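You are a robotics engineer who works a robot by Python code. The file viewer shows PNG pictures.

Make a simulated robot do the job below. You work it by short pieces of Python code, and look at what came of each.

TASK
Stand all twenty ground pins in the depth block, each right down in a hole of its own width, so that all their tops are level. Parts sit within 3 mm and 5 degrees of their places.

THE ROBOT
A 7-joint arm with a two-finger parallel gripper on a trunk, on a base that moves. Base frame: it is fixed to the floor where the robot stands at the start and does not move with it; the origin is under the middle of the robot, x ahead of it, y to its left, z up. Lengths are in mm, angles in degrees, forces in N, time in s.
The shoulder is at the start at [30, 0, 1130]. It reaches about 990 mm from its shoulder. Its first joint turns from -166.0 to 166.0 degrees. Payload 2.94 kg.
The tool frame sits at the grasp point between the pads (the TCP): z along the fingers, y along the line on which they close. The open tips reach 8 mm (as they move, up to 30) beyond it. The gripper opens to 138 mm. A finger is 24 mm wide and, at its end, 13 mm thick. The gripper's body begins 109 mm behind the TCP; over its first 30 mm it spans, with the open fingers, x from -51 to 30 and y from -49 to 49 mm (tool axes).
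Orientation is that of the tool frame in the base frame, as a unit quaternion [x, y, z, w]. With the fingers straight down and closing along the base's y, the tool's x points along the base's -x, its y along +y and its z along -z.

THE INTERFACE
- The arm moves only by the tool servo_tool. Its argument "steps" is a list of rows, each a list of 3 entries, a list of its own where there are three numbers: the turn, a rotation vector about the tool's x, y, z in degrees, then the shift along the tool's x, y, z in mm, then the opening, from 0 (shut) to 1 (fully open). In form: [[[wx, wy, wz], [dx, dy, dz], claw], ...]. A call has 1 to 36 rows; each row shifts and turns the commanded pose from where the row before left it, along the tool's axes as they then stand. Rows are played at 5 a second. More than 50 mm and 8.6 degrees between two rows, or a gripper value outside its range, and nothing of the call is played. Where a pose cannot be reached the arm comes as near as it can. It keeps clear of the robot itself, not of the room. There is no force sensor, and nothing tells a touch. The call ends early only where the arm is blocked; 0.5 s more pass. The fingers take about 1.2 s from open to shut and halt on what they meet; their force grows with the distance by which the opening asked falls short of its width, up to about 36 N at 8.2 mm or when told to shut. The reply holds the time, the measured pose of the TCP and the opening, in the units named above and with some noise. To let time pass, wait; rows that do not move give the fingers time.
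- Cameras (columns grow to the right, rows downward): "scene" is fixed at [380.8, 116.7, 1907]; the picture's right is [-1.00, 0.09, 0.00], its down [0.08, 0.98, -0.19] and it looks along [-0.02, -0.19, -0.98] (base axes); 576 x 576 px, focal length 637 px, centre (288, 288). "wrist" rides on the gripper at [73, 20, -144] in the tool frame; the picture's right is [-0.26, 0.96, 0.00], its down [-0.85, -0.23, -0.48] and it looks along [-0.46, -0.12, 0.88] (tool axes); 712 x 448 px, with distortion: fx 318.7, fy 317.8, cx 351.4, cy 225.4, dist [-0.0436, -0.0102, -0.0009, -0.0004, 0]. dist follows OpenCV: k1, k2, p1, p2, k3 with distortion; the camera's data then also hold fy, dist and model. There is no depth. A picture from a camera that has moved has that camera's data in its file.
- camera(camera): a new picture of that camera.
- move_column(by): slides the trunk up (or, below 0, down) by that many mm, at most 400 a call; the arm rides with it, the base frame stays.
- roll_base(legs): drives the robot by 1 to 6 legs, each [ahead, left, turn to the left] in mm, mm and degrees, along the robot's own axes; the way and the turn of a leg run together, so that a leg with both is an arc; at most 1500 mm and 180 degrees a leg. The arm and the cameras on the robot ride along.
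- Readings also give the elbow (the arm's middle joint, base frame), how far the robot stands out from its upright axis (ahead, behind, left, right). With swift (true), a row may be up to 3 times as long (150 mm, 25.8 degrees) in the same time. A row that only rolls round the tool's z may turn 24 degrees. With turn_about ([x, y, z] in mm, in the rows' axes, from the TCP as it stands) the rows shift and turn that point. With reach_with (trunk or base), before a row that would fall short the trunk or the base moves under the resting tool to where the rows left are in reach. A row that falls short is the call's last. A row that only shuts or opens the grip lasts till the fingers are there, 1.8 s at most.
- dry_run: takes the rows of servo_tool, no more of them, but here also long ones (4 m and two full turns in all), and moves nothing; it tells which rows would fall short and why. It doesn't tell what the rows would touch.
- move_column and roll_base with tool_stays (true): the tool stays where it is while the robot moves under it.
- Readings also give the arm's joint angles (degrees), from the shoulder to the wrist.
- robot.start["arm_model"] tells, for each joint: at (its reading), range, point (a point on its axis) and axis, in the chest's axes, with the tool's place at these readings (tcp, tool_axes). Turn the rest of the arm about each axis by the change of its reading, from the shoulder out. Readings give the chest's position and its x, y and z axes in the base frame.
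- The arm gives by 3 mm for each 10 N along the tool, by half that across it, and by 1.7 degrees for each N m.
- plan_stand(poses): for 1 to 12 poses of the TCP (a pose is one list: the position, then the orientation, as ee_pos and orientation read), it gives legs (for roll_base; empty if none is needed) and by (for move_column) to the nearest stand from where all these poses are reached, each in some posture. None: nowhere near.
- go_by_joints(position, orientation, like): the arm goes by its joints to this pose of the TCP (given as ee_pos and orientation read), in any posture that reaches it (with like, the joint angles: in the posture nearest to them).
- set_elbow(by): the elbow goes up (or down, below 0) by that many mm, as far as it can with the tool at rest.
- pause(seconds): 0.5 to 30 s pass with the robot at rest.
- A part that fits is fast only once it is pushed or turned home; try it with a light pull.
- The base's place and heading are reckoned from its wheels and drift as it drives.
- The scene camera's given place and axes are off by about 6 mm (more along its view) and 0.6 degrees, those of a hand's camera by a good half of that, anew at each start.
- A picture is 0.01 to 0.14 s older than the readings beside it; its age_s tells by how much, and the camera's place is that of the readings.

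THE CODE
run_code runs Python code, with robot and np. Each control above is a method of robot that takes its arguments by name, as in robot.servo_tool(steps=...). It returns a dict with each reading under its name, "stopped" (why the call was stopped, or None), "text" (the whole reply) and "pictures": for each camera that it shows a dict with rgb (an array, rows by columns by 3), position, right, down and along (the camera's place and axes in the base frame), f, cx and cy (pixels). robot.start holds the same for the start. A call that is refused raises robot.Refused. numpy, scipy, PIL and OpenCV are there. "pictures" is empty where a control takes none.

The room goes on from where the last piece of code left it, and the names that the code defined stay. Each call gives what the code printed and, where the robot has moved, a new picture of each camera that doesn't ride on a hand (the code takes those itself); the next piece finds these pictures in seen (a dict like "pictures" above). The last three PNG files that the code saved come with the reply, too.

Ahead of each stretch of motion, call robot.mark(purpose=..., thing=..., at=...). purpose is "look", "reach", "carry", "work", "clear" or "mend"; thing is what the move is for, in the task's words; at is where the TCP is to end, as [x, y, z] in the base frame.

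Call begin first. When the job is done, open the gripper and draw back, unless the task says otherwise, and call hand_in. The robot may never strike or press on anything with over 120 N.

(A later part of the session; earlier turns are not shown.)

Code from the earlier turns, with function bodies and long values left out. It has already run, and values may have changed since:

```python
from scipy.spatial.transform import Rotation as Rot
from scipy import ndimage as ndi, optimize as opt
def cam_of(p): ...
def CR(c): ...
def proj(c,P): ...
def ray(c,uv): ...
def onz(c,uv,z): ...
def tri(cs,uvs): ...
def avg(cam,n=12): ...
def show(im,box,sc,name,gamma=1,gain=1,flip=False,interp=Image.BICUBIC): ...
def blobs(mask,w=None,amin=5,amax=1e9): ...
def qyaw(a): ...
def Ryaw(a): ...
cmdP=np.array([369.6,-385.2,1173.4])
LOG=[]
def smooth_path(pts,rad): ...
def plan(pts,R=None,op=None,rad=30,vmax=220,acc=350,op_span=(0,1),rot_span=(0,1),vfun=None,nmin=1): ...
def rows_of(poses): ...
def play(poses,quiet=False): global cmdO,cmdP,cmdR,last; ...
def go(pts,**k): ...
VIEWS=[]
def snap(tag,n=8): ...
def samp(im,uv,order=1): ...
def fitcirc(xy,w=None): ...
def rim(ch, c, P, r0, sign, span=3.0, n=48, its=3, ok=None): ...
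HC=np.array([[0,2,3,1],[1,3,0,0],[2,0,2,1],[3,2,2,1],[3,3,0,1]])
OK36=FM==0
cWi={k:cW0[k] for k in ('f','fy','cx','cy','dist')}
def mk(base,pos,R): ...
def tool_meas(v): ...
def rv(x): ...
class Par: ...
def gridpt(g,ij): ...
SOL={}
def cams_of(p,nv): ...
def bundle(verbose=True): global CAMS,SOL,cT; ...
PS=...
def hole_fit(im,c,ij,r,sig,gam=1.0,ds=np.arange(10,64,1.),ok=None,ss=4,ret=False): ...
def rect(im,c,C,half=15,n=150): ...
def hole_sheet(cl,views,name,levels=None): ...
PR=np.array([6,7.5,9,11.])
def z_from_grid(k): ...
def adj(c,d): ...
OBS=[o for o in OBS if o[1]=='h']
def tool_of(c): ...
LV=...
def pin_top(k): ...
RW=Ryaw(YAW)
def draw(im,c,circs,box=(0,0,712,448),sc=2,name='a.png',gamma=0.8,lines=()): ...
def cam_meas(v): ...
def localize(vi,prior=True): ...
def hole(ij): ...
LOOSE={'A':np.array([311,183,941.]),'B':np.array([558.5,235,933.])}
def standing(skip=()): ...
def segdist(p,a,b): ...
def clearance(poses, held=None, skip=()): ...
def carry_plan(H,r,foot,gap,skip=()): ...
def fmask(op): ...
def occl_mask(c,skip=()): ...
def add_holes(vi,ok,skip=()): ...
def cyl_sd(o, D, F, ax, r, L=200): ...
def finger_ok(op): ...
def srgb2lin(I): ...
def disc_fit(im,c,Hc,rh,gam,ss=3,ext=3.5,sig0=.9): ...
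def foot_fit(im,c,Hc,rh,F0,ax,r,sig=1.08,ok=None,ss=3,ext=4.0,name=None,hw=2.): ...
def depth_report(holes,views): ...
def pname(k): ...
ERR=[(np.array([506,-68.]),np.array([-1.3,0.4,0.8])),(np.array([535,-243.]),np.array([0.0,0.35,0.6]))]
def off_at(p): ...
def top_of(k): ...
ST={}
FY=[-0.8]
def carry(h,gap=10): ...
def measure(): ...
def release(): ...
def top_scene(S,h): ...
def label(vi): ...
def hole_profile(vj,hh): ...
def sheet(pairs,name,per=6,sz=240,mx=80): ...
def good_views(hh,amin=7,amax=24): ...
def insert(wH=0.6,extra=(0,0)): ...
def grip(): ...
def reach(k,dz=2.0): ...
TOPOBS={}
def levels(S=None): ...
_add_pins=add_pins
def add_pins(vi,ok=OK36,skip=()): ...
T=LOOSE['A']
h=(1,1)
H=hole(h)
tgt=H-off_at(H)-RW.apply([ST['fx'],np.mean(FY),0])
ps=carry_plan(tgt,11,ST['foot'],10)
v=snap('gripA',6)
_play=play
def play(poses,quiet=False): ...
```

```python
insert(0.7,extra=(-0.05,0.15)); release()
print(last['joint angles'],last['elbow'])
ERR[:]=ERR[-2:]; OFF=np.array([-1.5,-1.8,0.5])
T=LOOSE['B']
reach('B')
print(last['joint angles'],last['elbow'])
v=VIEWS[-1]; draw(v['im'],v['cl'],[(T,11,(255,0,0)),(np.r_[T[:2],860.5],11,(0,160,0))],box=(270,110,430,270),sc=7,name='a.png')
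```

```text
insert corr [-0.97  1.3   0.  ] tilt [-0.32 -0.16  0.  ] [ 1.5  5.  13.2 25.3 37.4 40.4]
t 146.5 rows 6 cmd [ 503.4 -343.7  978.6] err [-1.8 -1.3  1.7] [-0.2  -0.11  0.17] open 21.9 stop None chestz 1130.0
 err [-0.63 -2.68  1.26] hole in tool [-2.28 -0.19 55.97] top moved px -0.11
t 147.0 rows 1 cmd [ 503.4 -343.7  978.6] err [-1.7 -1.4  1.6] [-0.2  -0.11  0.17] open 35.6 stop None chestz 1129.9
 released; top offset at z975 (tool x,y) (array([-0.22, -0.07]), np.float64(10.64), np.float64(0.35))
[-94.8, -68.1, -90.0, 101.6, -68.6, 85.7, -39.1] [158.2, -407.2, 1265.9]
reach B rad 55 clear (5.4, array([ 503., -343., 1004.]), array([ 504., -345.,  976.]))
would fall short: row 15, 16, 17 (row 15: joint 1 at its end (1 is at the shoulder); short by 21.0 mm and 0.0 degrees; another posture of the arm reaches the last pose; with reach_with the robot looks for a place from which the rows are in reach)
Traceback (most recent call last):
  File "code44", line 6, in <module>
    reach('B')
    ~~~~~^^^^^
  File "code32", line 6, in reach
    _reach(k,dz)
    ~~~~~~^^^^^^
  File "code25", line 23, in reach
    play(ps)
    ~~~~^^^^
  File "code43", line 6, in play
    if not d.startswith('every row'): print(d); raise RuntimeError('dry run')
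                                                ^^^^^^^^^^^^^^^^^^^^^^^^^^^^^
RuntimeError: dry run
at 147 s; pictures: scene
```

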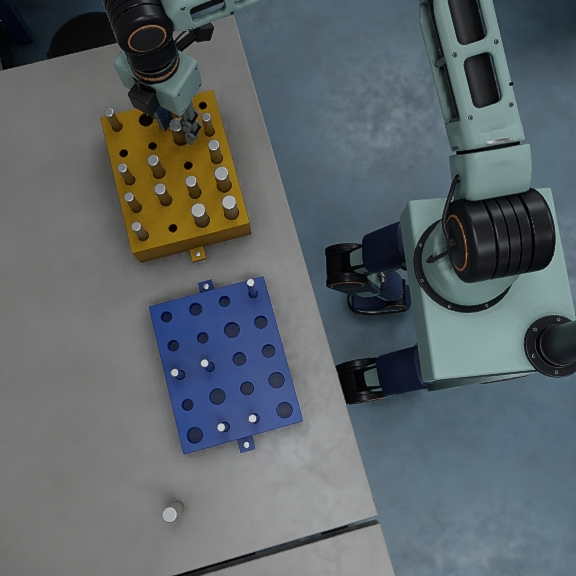

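```python
am=robot.start['arm_model']
def fk(q):
    R=Rot.identity(); t=np.zeros(3); pts=[]
    for a0,a,p,ax in zip(am['at'],q,am['point'],am['axis']):
        p=np.array(p); pts.append(R.apply(p)+t); Rk=Rot.from_rotvec(np.array(ax)*np.radians(a-a0))
        t=t+R.apply(p-Rk.apply(p)); R=R*Rk
    ch=np.array([64,-80,1130.])
    return R.apply(am['tcp'])+t+ch,R*Rot.from_matrix(np.array(am['tool_axes']).T),np.array(pts)+ch
q0=np.array(last['joint angles']); print(fk(q0)[0],fk(q0)[2][3])
def ik(P,R,qs,w=.02):
    f=lambda q:np.r_[fk(q)[0]-P,np.degrees((fk(q)[1]*R.inv()).as_rotvec())*5,(q-qs)*w]
    return opt.least_squares(f,qs).x
Z=1075
qa=ik(np.r_[cmdP[:2],Z],RW,q0); print(qa.round())
for qs in ([-65,40,-45,78,28,66,-50],[-40,35,-10,78,5,66,-30],[-10,40,35,78,-22,66,0],[-80,50,-65,78,45,70,-50]):
    qb=ik(np.r_[T[:2],Z],RW,np.array(qs,float)); print('to',qb.round())
    for f in np.linspace(0,1,7):
        P,R,pts=fk(qa+(qb-qa)*f); print('   ',P.round(),'tilt',round(np.degrees(np.arccos(-R.apply([0,0,1])[2]))),'elbow',pts[3].round())
```

```text
[ 501.74874381 -347.19523095  978.53234278] [ 155.96796955 -409.98353039 1264.21046646]
[-95. -62. -83.  94. -61.  94. -42.]
to [-63.  39. -48.  76.  29.  77. -39.]
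    [ 503. -344. 1075.] tilt 0 elbow [ 158. -390. 1304.]
    [ 503. -296. 1195.] tilt 7 elbow [ 127. -329. 1390.]
    [ 505. -205. 1280.] tilt 12 elbow [ 111. -242. 1453.]
    [ 515.  -86. 1314.] tilt 15 elbow [ 114. -142. 1486.]
    [ 532.   40. 1288.] tilt 14 elbow [ 137.  -39. 1487.]
    [ 550.  153. 1204.] tilt 8 elbow [ 176.   54. 1456.]
    [ 558.  235. 1075.] tilt 0 elbow [ 227.  127. 1395.]
to [-41.  32. -11.  76.   6.  73. -24.]
    [ 503. -344. 1075.] tilt 0 elbow [ 158. -390. 1304.]
    [ 506. -309. 1225.] tilt 13 elbow [ 110. -333. 1387.]
    [ 507. -218. 1329.] tilt 23 elbow [  86. -250. 1449.]
    [ 520.  -90. 1364.] tilt 27 elbow [  91. -155. 1484.]
    [ 544.   43. 1321.] tilt 24 elbow [ 127.  -63. 1490.]
    [ 562.  154. 1213.] tilt 15 elbow [ 188.   12. 1467.]
    [ 558.  235. 1075.] tilt 0 elbow [ 262.   59. 1418.]
to [-11.  36.  38.  76. -22.  75.  -6.]
    [ 503. -344. 1075.] tilt 0 elbow [ 158. -390. 1304.]
    [ 498. -325. 1273.] tilt 21 elbow [  87. -327. 1394.]
    [ 490. -217. 1402.] tilt 36 elbow [  56. -231. 1457.]
    [ 514.  -67. 1420.] tilt 42 elbow [  75. -128. 1488.]
    [ 554.   69. 1333.] tilt 37 elbow [ 138.  -46. 1487.]
    [ 573.  166. 1193.] tilt 22 elbow [ 227.   -7. 1458.]
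    [ 558.  235. 1075.] tilt 0 elbow [ 319.  -16. 1406.]
to [-71.  47. -67.  76.  43.  83. -47.]
    [ 503. -344. 1075.] tilt 0 elbow [ 158. -390. 1304.]
    [ 495. -291. 1184.] tilt 4 elbow [ 133. -323. 1395.]
    [ 494. -199. 1262.] tilt 7 elbow [ 120. -229. 1458.]
    [ 502.  -83. 1294.] tilt 8 elbow [ 122. -120. 1488.]
    [ 519.   41. 1272.] tilt 8 elbow [ 141.   -8. 1481.]
    [ 541.  153. 1197.] tilt 5 elbow [ 173.   92. 1438.]
    [ 558.  235. 1075.] tilt 0 elbow [ 213.  169. 1364.]
at 147 s; pictures: none, as the robot has not moved
```

```python
Z=1065
robot.mark(purpose='reach',thing=pname('B'),at=list(T+[0,0,2]))
go([np.r_[cmdP[:2],Z]],vmax=235,acc=420)
OFF=np.array([-1.8,-1.0,0.0]); ERR[:]=[(np.array([480,74.]),np.array([-2.1,-1.3,0.])),(np.array([450,-280.]),np.array([-0.8,-0.8,0.]))]
E=np.r_[T[:2]-off_at(T)[:2],Z]
qb=ik(E,RW,np.array([-65,40,-48,78,28,70,-45.]))
try:
    r=robot.go_by_joints(position=[float(x) for x in E],orientation=[float(x) for x in RW.as_quat()],like=[float(x) for x in qb])
    print(r['text']); last=r
    cmdP=E.copy(); cmdR=RW
    LOG.append(dict(cmdP=cmdP.copy(),cmdR=cmdR,r={k:v for k,v in r.items() if k!='pictures'}))
    print(np.array(r['ee_pos'])-cmdP)
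    v=snap('overB',6); c=cam_meas(v); draw(v['im'],c,[(T,11,(255,0,0)),(np.r_[T[:2],860.5],11,(0,160,0))],box=(270,60,430,220),sc=7,name='a.png')
except robot.Refused as e: print('refused',e)
```

```text
t 149.1 rows 5 cmd [ 503.4 -343.7 1065. ] err [-0.6 -3.6 -0.5] [-0.2  -0.11  0.17] open 35.6 stop None chestz 1129.9
time: 153.7
ee_pos: [559.5, 237.3, 1065.0]
orientation: [-0.459, 0.889, 0.001, -0.002]
opening: 35.6
joint angles: [-61.6, 39.3, -45.6, 76.2, 27.8, 76.0, -38.7]
elbow: [234.1, 127.4, 1391.8]
trunk travel left (down, up): [-350.0, 104.0]
robot x, y, heading: [65.8, -83.3, -0.1]
stands out: [553.0, 283.0, 368.0, 283.0]
chest position: [64.8, -79.5, 1129.7]
chest axes: [[1.0, 0.0016, 0.0001], [-0.0016, 1.0, 0.0], [-0.0001, 0.0, 1.0]]
[-0.29416144  0.72446732  0.        ]
at 154 s; pictures: scene, a.png
```

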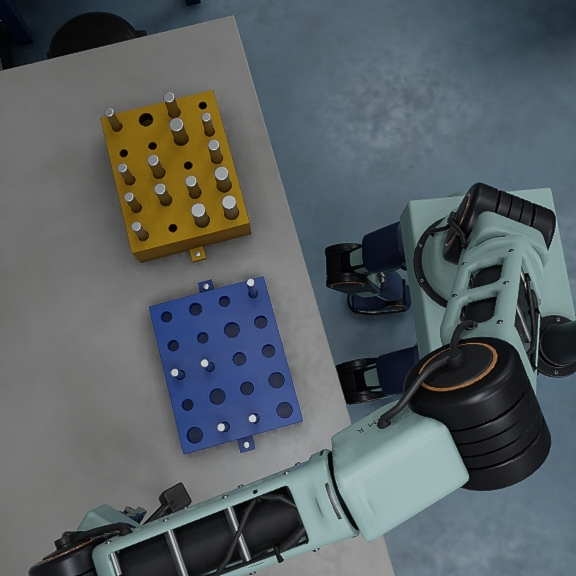

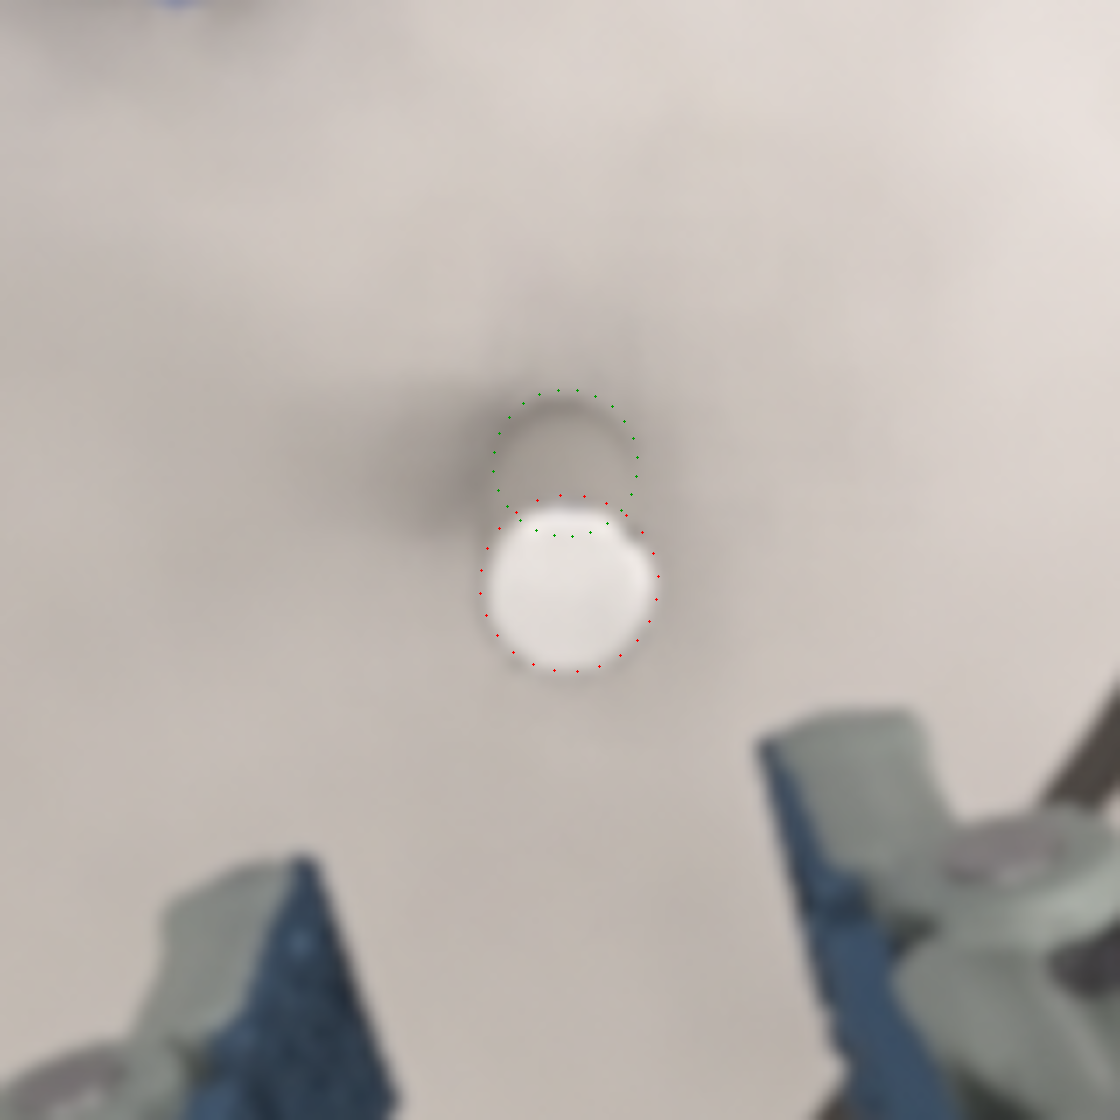

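```python
t,R=tool_of(c); o=rim(v['im'][...,:2].mean(2),c,T,10.3,-1,span=3); print(o,T,(t-cmdP).round(2),np.degrees((R*cmdR.inv()).as_rotvec()).round(2))
Tb=T.copy(); Tb[:2]=(T[:2]+o[0][:2])/2; LOOSE['B']=Tb; T=Tb
OFF=np.array([-0.3,0.3,0.2]); ERR[:]=[(cmdP[:2].copy(),t-cmdP)]
E=T+[0,0,2]-off_at(T)
go([np.r_[E[:2],1020],E],vmax=220,acc=420,vfun=lambda P,s:np.where(s>s[-1]-25,120,1e9))
v=snap('preB',8); vi=len(VIEWS)-1; c=localize(vi); t,R=tool_of(c)
q=R.inv().apply(T-t); o=rim(v['im'][...,:2].mean(2),c,T,10.2,-1,span=2); print((t-cmdP).round(2),q.round(2),R.inv().apply(o[0]-t).round(2),o[1:])
ST.update(k='B',q=q,q2=R.inv().apply(o[0]-t),vpre=vi,t=t,R=R,seen_ok=False)
draw(v['im'],c,[(T,11,(255,0,0)),(np.r_[T[:2],860.5],11,(0,160,0))],box=(270,110,430,270),sc=7,name='a.png')
```

```text
(array([558.3979742 , 235.84605002, 932.7       ]), np.float64(10.03399303201923), np.float64(0.21824649856956252), np.float64(1.0)) [557.94250278 235.49594006 932.7       ] [ 0.06 -0.35  1.01] [-0.04  0.21  0.  ]
t 155.2 rows 6 cmd [558.1 236.  933.8] err [-0.  -0.2 -0.4] [-0.06  0.36  0.02] open 35.6 stop None chestz 1130.0
[ 0.24 -0.74 -0.34] [-0.24  0.44  0.73] [-0.04 -0.21  0.73] (np.float64(9.823429258773148), np.float64(0.35141007174480476), np.float64(0.75))
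at 155 s; pictures: scene, a.png
```

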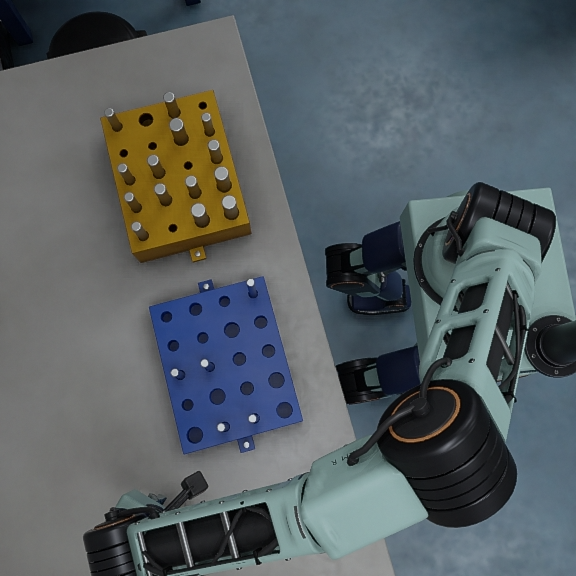

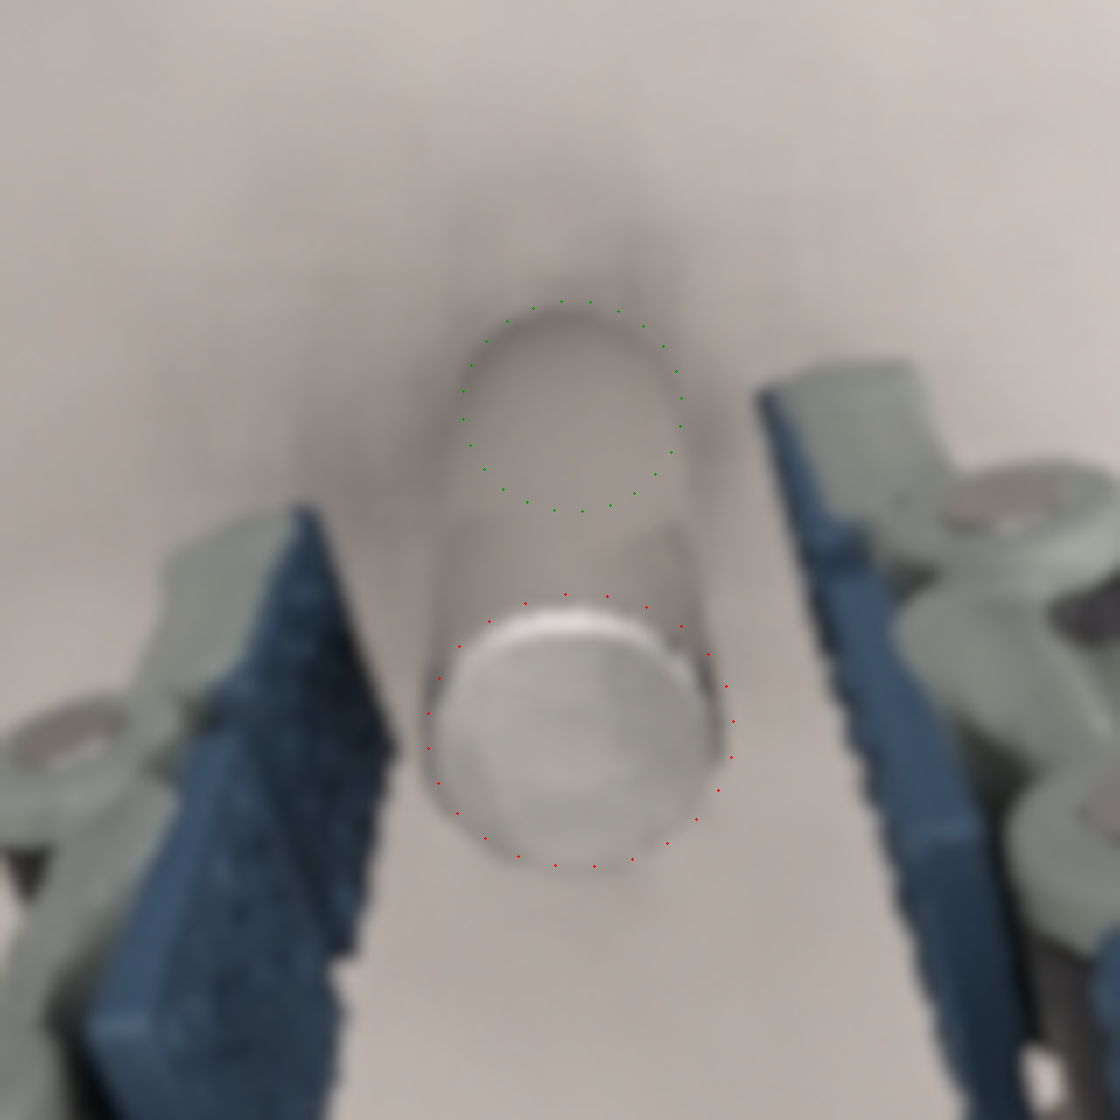

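```python
ST['q']=np.array([-0.9,-0.3,0.7]); ERR[:]=[(cmdP[:2].copy(),np.array([0.1,-0.3,0.2])),(np.array([530,-330.]),np.array([0.5,0.5,0.3]))]; OFF=np.array([0.2,0.1,0.2])
grip(); carry((0,2),gap=11)
print(last['joint angles'],last['elbow'])
```

```text
t 155.9 rows 1 cmd [558.1 236.  933.8] err [-0.1 -0.3 -0.4] [-0.06  0.36  0.02] open 21.8 stop None chestz 1130.0
carry (0, 2) clear (9.4, array([ 558., -385., 1008.]), array([ 513., -392.,  976.]))
t 160.8 rows 22 cmd [ 558.4 -385.  1007.7] err [-0.5 -0.9 -1.3] [-0.06  0.36  0.02] open 21.8 stop None chestz 1129.9
 err [ 0.66 -1.51  0.33] [-0.02  0.22  0.02] holes 1 rms 0.03
 foot in tool [-1.14 -0.65 73.13] expected x -1.11 rel [  1.75  -1.23 -11.05] dH [0.11 0.11 0.  ] fit 3.21
 scene rel [  2.17  -1.68 -11.05] [0.07 0.07 0.  ] 3.79
[3.1, 42.8, -48.2, 82.9, 32.6, 69.1, -110.0] [352.0, -119.6, 1376.8]
at 161 s; pictures: scene, c.png, b.png
```

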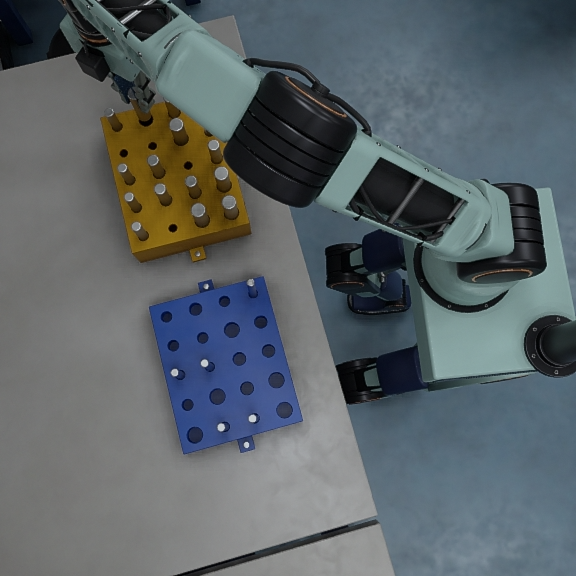

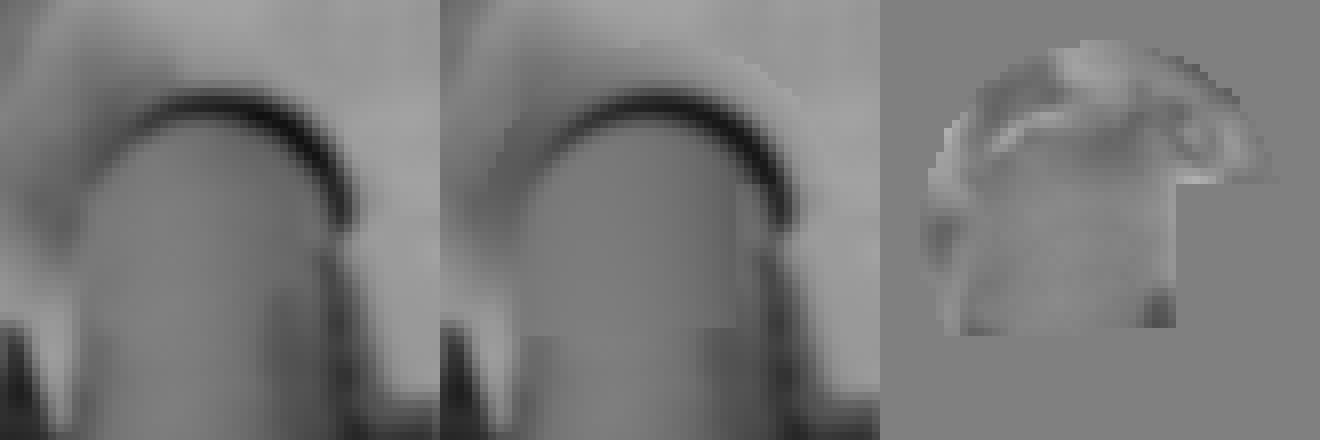

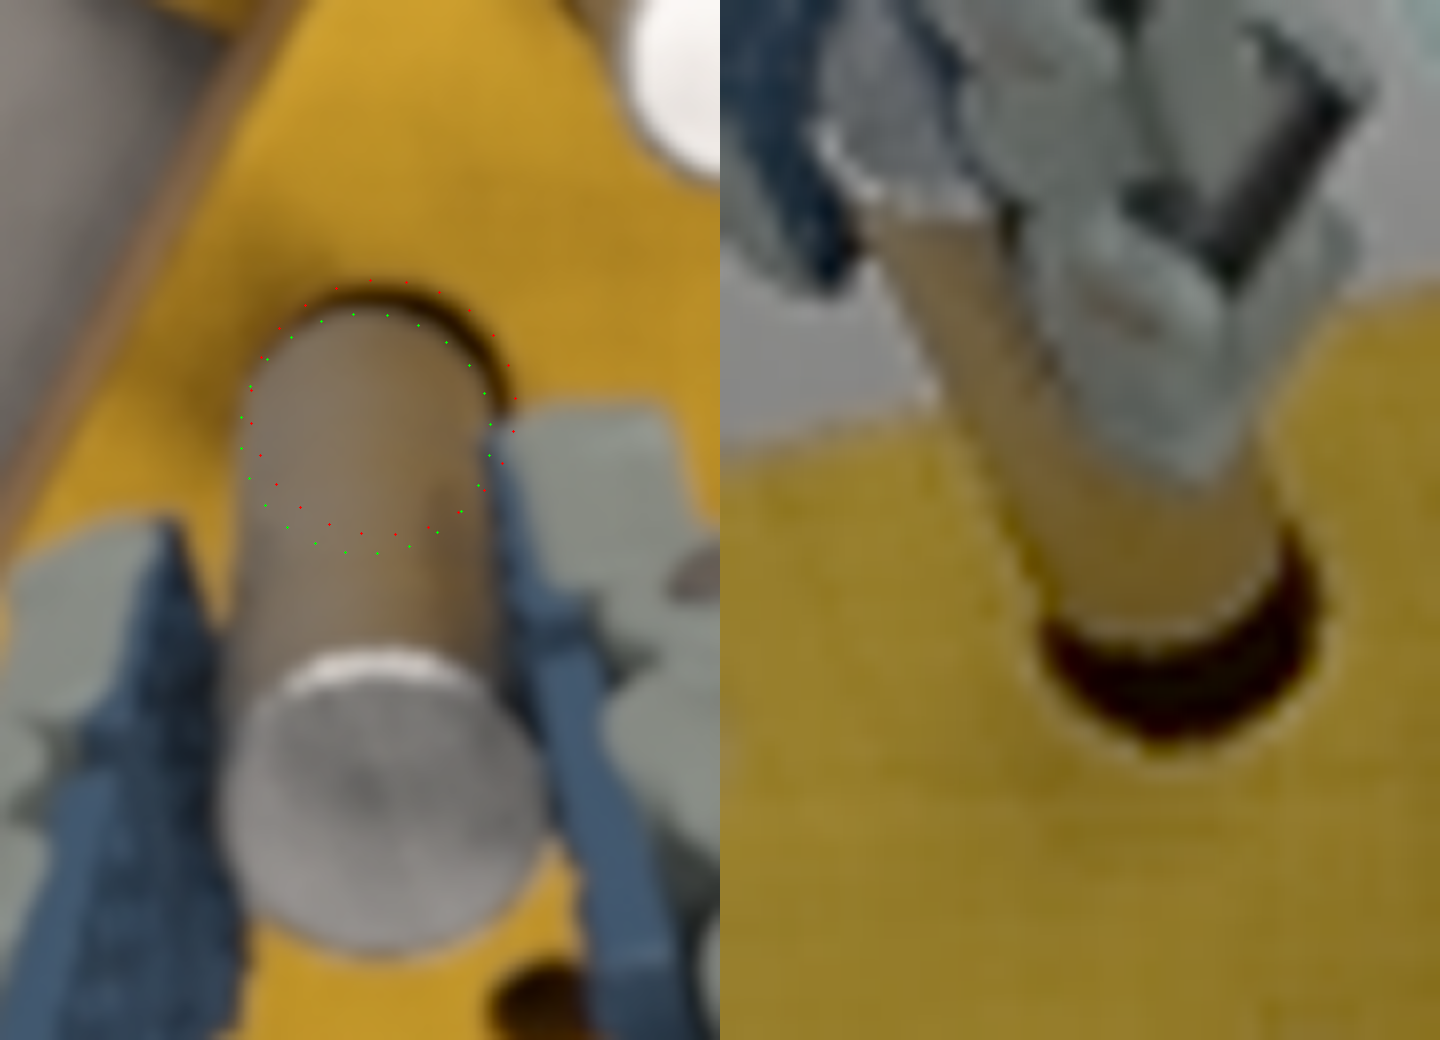

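```python
insert(1.0,extra=(-0.2,0.1)); release()
S2,_,_,_=avg('scene',6)
TOPS=levels(S2)
OFF=np.array([-0.2,-1.0,0.2]); ERR[:]=[(np.array([558,236.]),np.array([0.1,-0.5,0.2])),(np.array([558,-385.]),np.array([0.6,-1.4,0.3])),(np.array([480,50.]),np.array([-0.8,-1.2,0.])),(np.array([480,-250.]),np.array([0.4,-1.0,0.2]))]
# use the standing tops as landmarks too
def localize(vi,prior=True):
    v=VIEWS[vi]; c0_=cam_meas(v); t0,R0=v['tm']; os_=[o for o in OBS if o[0]==vi]
    X=[gridpt(SOL['B'],o[2]) if o[1]=='h' else pin_top(o[2]) for o in os_]; uv=[o[3] for o in os_]; w=[.15]*len(X)
    for h_,T_ in TOPS.items():
        if len([x for x in TOPOBS[h_].values() if x])<4: continue
        q=CR(c0_)@(T_-c0_['position'])
        if q[2]<=0 or np.hypot(q[0],q[1])/q[2]>1.1: continue
        r=PR[HC[h_]]; o=rim(v['im'][...,2],c0_,T_,r-.2,-1,span=2.8,ok=v.get('ok',OK36)|(fmask(15)&OK36))
        if o and o[2]<0.3 and o[3]>0.9 and abs(o[1]-r+.3)<0.5 and np.linalg.norm(o[0]-T_)<2: X.append(T_); uv.append(proj(c0_,o[0])); w.append(.35)
    X=np.array(X).reshape(-1,3); uv=np.array(uv).reshape(-1,2); w=np.array(w).reshape(-1,1)
    mR=Rot.from_matrix(CR(cT).T)
    def cam(d): R=rv(d[3:])*R0; return mk(cWi,t0+d[:3]+R.apply(cT['position']),R*mR)
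    s=opt.least_squares(lambda d:np.r_[((proj(cam(d),X)-uv)/w).ravel(),d/[.5,.5,.5,.1,.1,.1]],np.zeros(6),loss='soft_l1',f_scale=2)
    c=cam(s.x); v['cl']=c; v['rms']=np.sqrt(np.mean((proj(c,X)-uv)**2)) if len(X) else 0; v['nl']=len(X)
    return c
reach((2,3)); grip(); carry((1,2))
print(VIEWS[-1]['nl'],last['joint angles'],last['elbow'])
```

```text
insert corr [-0.    2.35  0.  ] tilt [-0.3   0.17  0.  ] [ 1.5  5.  12.1 20.1 28.2 31.2]
t 162.4 rows 6 cmd [ 558.4 -382.7  976.6] err [ 0.6 -0.6 -2.6] [0.   0.   0.07] open 21.8 stop None chestz 1129.8
 err [ 0.52 -1.54 -0.68] hole in tool [-0.75 -0.5  52.01] top moved px 0.02
t 162.9 rows 1 cmd [ 558.4 -382.7  976.6] err [ 0.8  1.3 -0.3] [-0.15  0.05  0.07] open 35.9 stop None chestz 1129.9
 released; top offset at z975 (tool x,y) (array([-0.11,  0.1 ]), np.float64(10.8), np.float64(0.32))
h32 w 18 L 2 top z 975.6 +-0.1 xy off [ 0.  -0.2] n 25
h10 w 15 L 0 top z 975.7 +-0.1 xy off [ 0.  -0.1] n 20
h40 w 22 L 2 top z 975.4 +-0.1 xy off [ 0.1 -0.1] n 16
h22 w 18 L 0 top z 975.8 +-0.1 xy off [ 0.  -0.2] n 22
h23 w 15 L 1 top z 975.7 +-0.3 xy off [ 0.1 -0.1] n 6
h33 w 15 L 3 top z 975.4 +-1.2 xy off [ 0.2 -0.1] n 2
h03 w 15 L 2 top z 975.5 +-30.0 xy off [0. 0.] n 0
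h01 w 18 L 3 top z 976.7 +-0.3 xy off [-0.  -0.3] n 8
h31 w 18 L 1 top z 975.6 +-0.1 xy off [-0.2  0.1] n 10
h43 w 15 L 4 top z 974.8 +-0.7 xy off [-0.1  0.1] n 2
h20 w 18 L 4 top z 975.7 +-0.2 xy off [ 0.1 -0. ] n 10
h30 w 22 L 3 top z 975.4 +-0.2 xy off [-0.2  0.1] n 10
h41 w 22 L 4 top z 974.8 +-2.1 xy off [ 0.2 -0.2] n 1
h11 w 22 L 1 top z 975.5 +-0.5 xy off [-0.4 -0.2] n 4
h02 w 22 L 0 top z 975.8 +-2.0 xy off [-0.2  0.2] n 1
reach (2, 3) rad 40 clear (5.0, array([ 558., -380., 1010.]), array([ 560., -384.,  976.]))
t 166.6 rows 16 cmd [537.2  35.  941.8] err [ 0.5 -1.1 -1.1] [-0.05  0.1   0.07] open 35.9 stop None chestz 1129.9
 err [ 0.25 -1.33  0.03] n 2 pin in tool [0.25 0.76 1.96] seen (array([0.62, 0.76, 1.96]), np.float64(5.28), np.float64(0.26))
t 167.8 rows 2 cmd [536.6  35.5 941.8] err [-1.6 -0.6 -1.5] [-0.15  0.05 -0.09] open 12.0 stop None chestz 1129.9
carry (1, 2) clear (8.9, array([ 550., -307., 1059.]), array([ 544., -289.,  976.]))
t 171.5 rows 16 cmd [ 551. -335. 1008.] err [-0.7 -0.7 -0.4] [-0.15  0.05 -0.09] open 12.0 stop None chestz 1129.6
 err [-0.85 -1.36 -0.22] [-0.16  0.04 -0.01] holes 1 rms 0.16
 foot in tool [-0.17 -0.76 74.36] expected x 0.19 rel [ 1.12  0.82 -9.53] dH [0.47 0.21 0.  ] fit 3.11
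 scene rel [ 0.58  0.86 -9.53] [-0.1  -0.25  0.  ] 3.58
8 [-5.2, 38.3, -50.4, 91.6, 31.5, 65.3, -107.2] [338.3, -82.8, 1399.1]
at 171 s; pictures: scene, a.png, c.png, b.png
```

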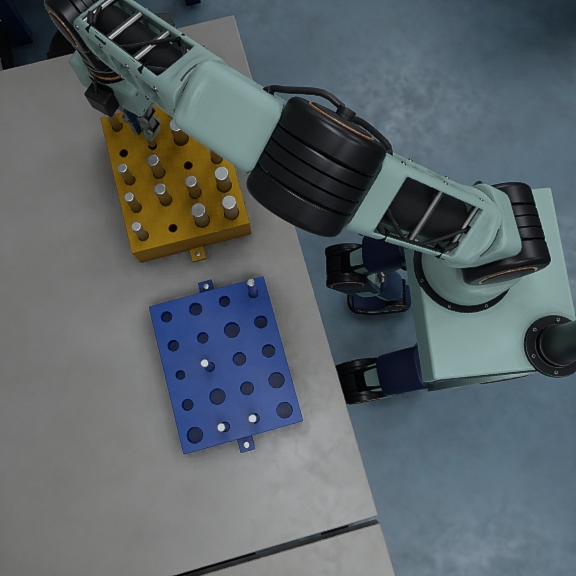

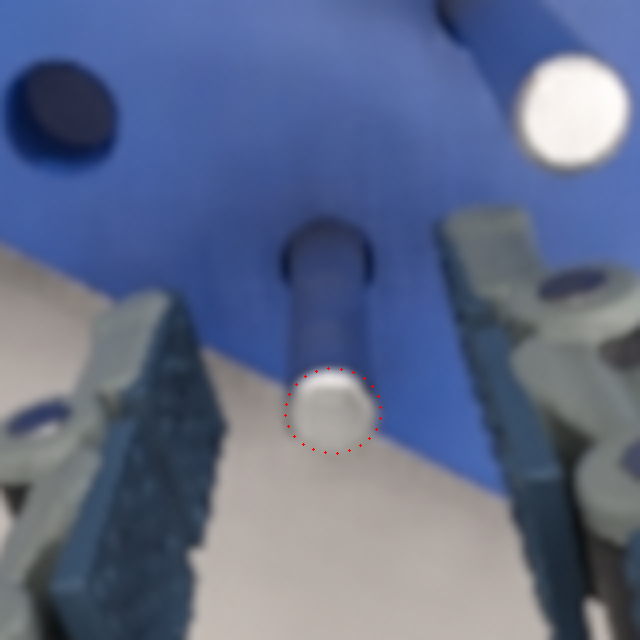

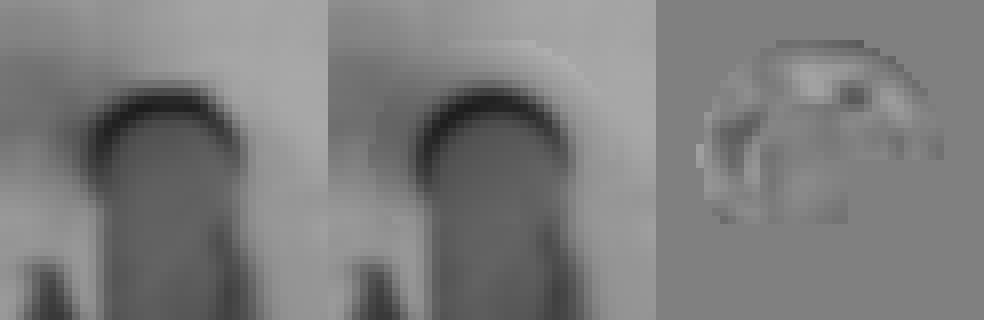

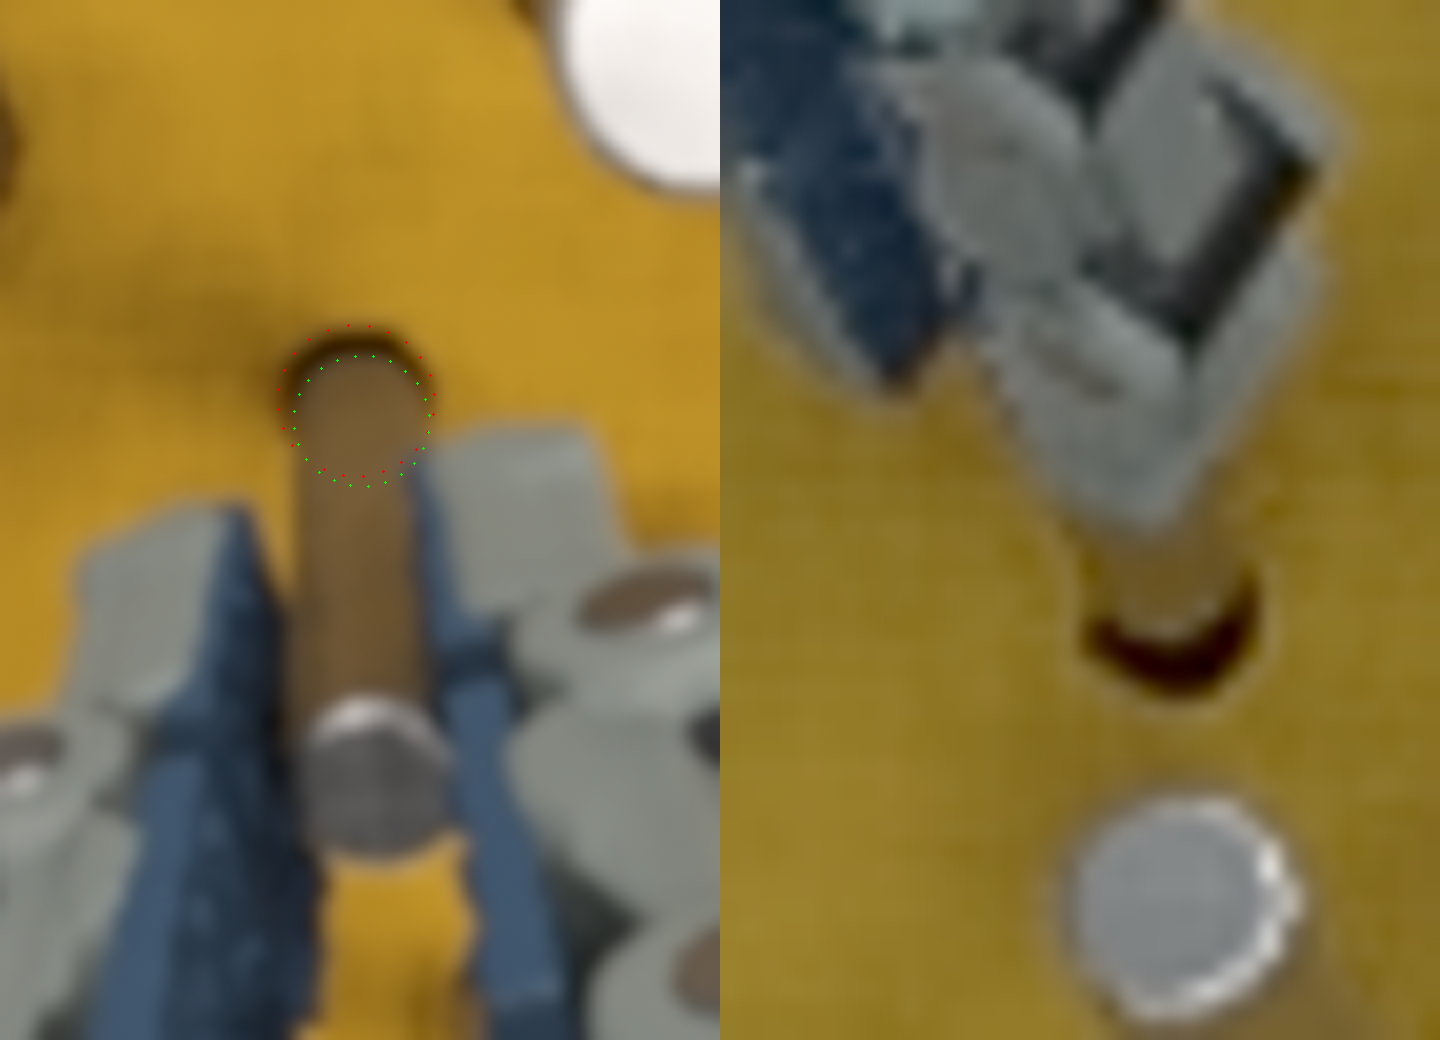

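```python
insert(0.55,extra=(0,-0.05)); release()
reach((4,2)); grip(); carry((1,3))
print(VIEWS[-1]['nl'],last['joint angles'],last['elbow'])
```

```text
insert corr [1.14 0.29 0.  ] tilt [-0.64  0.24  0.  ] [ 1.5  5.  10.5 18.6 26.6 29.6]
t 172.9 rows 6 cmd [ 552.3 -334.7  978.4] err [ 0.1 -1.1  1.1] [-0.15  0.05 -0.09] open 12.0 stop None chestz 1129.6
 err [-0.28 -1.23  1.29] hole in tool [ 5.400e-01 -5.000e-02  5.578e+01] top moved px 0.09
t 173.7 rows 1 cmd [ 552.3 -334.7  978.4] err [ 0.1 -1.   0.9] [-0.15  0.05 -0.09] open 35.5 stop None chestz 1129.6
 released; top offset at z975 (tool x,y) (array([-0.39, -0.45]), np.float64(5.77), np.float64(0.4))
reach (4, 2) rad 55 clear (7.7, array([ 552., -332., 1009.]), array([ 544., -289.,  976.]))
t 177.5 rows 17 cmd [473.6 121.3 949.8] err [1.1 0.8 0.3] [0.   0.   0.07] open 35.5 stop None chestz 1129.9
 err [-0.22 -1.5   0.52] n 2 pin in tool [-0.27  0.31  2.44] seen (array([-0.27, -0.09,  2.44]), np.float64(5.67), np.float64(0.3))
t 178.3 rows 1 cmd [473.6 121.3 949.8] err [1.  1.1 0.1] [ 0.15 -0.05  0.07] open 11.9 stop None chestz 1129.9
carry (1, 3) clear (9.6, array([ 591., -300., 1067.]), array([ 591., -281.,  976.]))
t 182.4 rows 18 cmd [ 598.6 -327.2 1016.7] err [-0.9 -0.6 -0.8] [ 0.15 -0.05  0.07] open 11.9 stop None chestz 1130.2
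 err [-0.78 -0.73  0.35] [ 0.02 -0.1  -0.07] holes 1 rms 0.07
 foot in tool [-0.26 -0.51 82.84] expected x -0.25 rel [  0.06   0.89 -10.32] dH [0.42 0.1  0.  ] fit 2.49
 scene rel [ -0.49   1.01 -10.32] [ 0.11 -0.02  0.  ] 3.36
4 [-4.5, 43.5, -50.1, 81.3, 34.1, 70.9, -103.4] [358.7, -85.4, 1374.2]
at 182 s; pictures: scene, a.png, c.png, b.png
```

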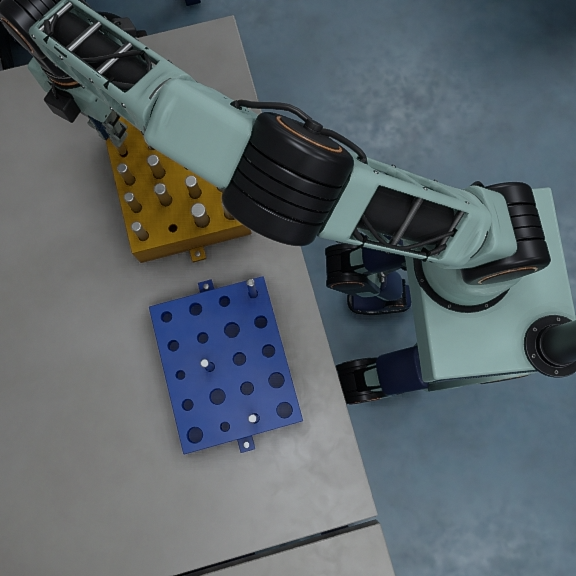

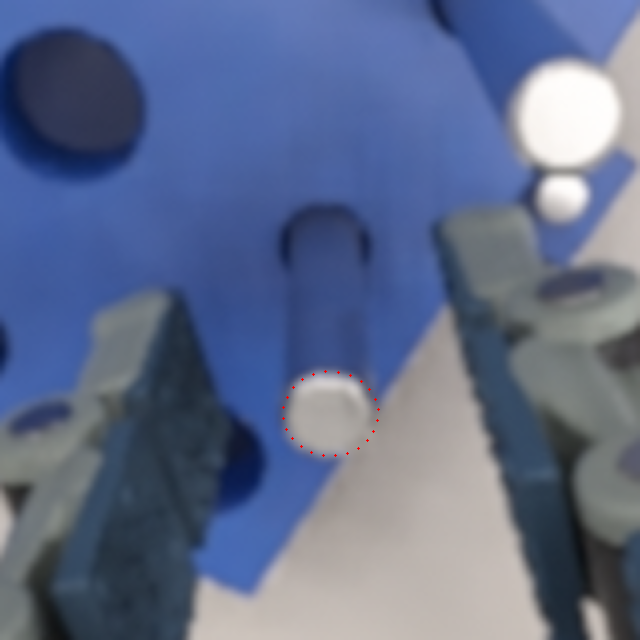

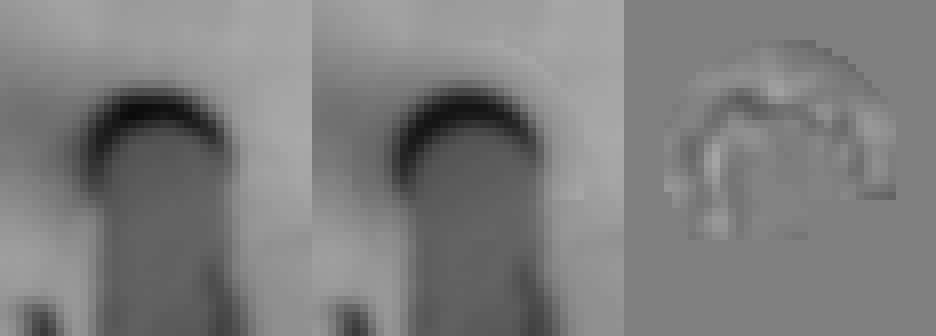

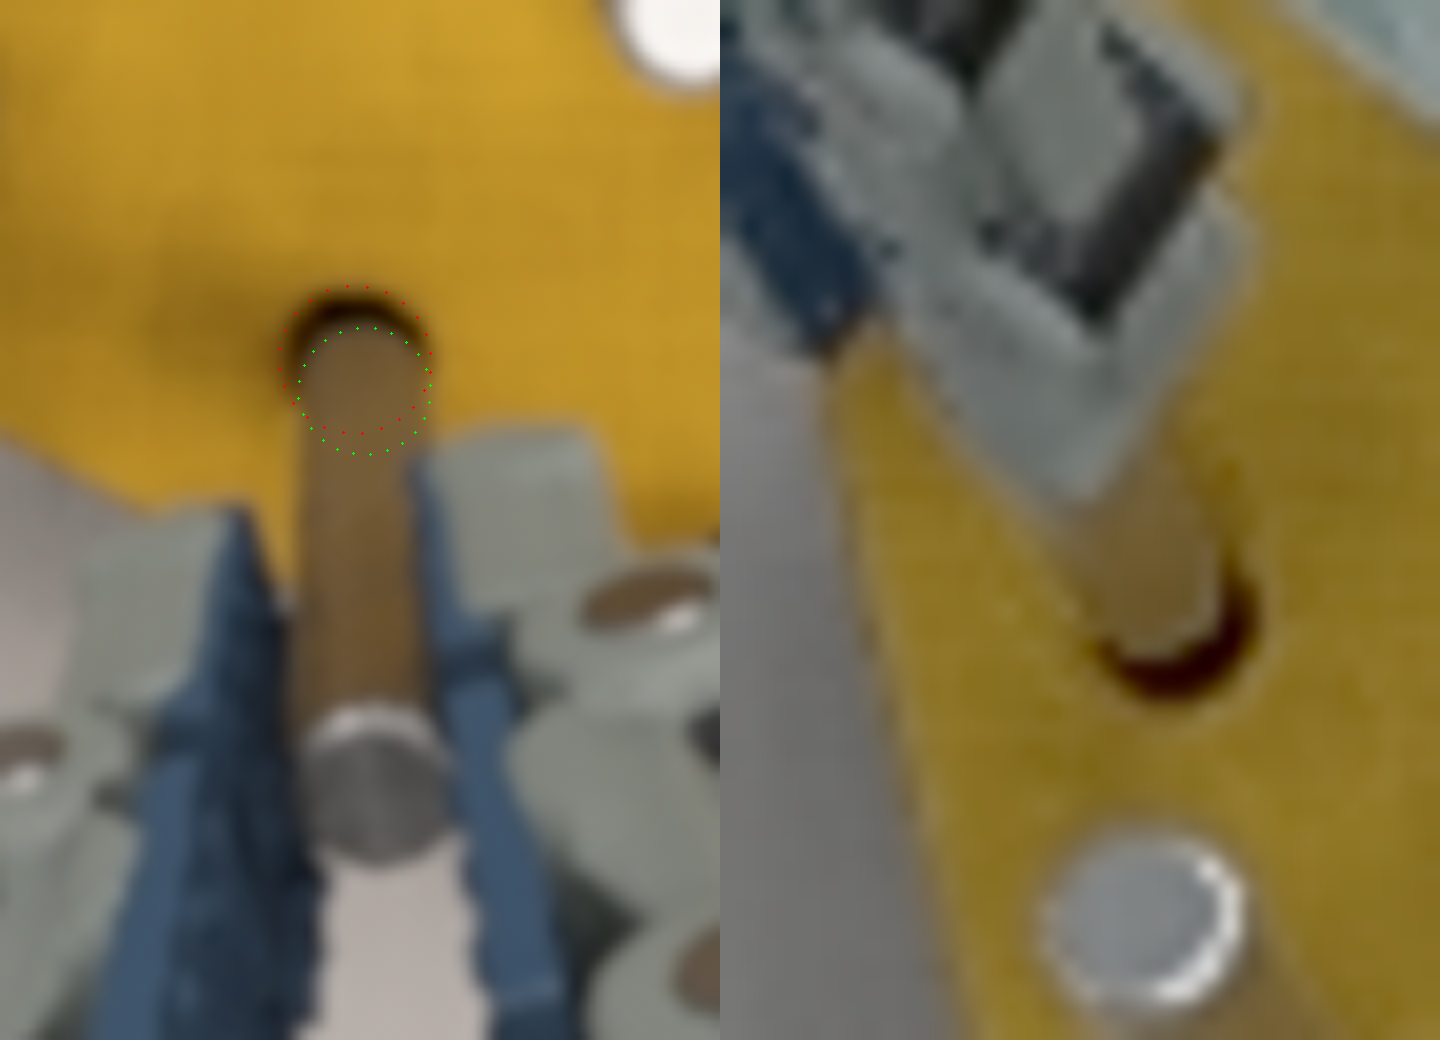

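```python
insert(0.6,extra=(0.05,-0.1)); release()
reach((4,1)); grip(); carry((0,0))
print(VIEWS[-1]['nl'],last['joint angles'],last['elbow'])
```

```text
insert corr [ 0.67 -0.6   0.  ] tilt [-0.4  0.2  0. ] [ 1.5  5.  11.3 23.4 35.4 38.4]
t 183.9 rows 6 cmd [ 599.4 -327.9  978.3] err [-0.7 -0.9  0.6] [ 0.05 -0.1  -0.19] open 11.9 stop None chestz 1130.2
 err [-0.89 -0.77  0.61] hole in tool [-0.14 -0.18 55.02] top moved px -0.05
t 184.7 rows 1 cmd [ 599.4 -327.9  978.3] err [-0.7 -1.   0.8] [ 0.05 -0.1  -0.19] open 35.6 stop None chestz 1130.2
 released; top offset at z975 (tool x,y) (array([0.56, 0.11]), np.float64(5.33), np.float64(0.31))
reach (4, 1) rad 55 clear (9.6, array([ 598., -323., 1012.]), array([ 599., -329.,  976.]))
t 188.6 rows 17 cmd [426.4 113.5 965.6] err [-0.8  1.8  0.7] [ 0.    0.   -0.19] open 35.6 stop None chestz 1130.0
 err [-0.97 -0.2   1.04] n 1 pin in tool [ 0.49 -1.2   2.75] seen (array([ 0.88, -1.26,  2.75]), np.float64(5.3), np.float64(0.39))
t 189.4 rows 2 cmd [427.4 112.8 965.6] err [-0.6 -0.8 -0.6] [ 0.05 -0.1  -0.19] open 11.9 stop None chestz 1130.0
carry (0, 0) clear (9.4, array([ 463., -370., 1084.]), array([ 457., -353.,  976.]))
t 193.7 rows 19 cmd [ 465.4 -398.2 1032.9] err [-0.3 -0.1  0.6] [ 0.05 -0.1  -0.19] open 11.9 stop None chestz 1130.6
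 err [ 0.51  0.26 -0.02] [ 0.03 -0.13 -0.21] holes 0 rms 0.12
 foot in tool [-0.47  0.28 99.15] expected x 0.61 rel [-2.46  0.51 -9.82] dH [-0.1  0.5  0. ] fit 3.18
 scene rel [-1.31 -0.03 -9.82] [-0.01  0.03  0.  ] 3.65
1 [-92.6, -39.5, -112.6, 97.5, -38.6, 69.9, -64.8] [138.5, -317.9, 1400.0]
at 194 s; pictures: scene, a.png, c.png, b.png
```

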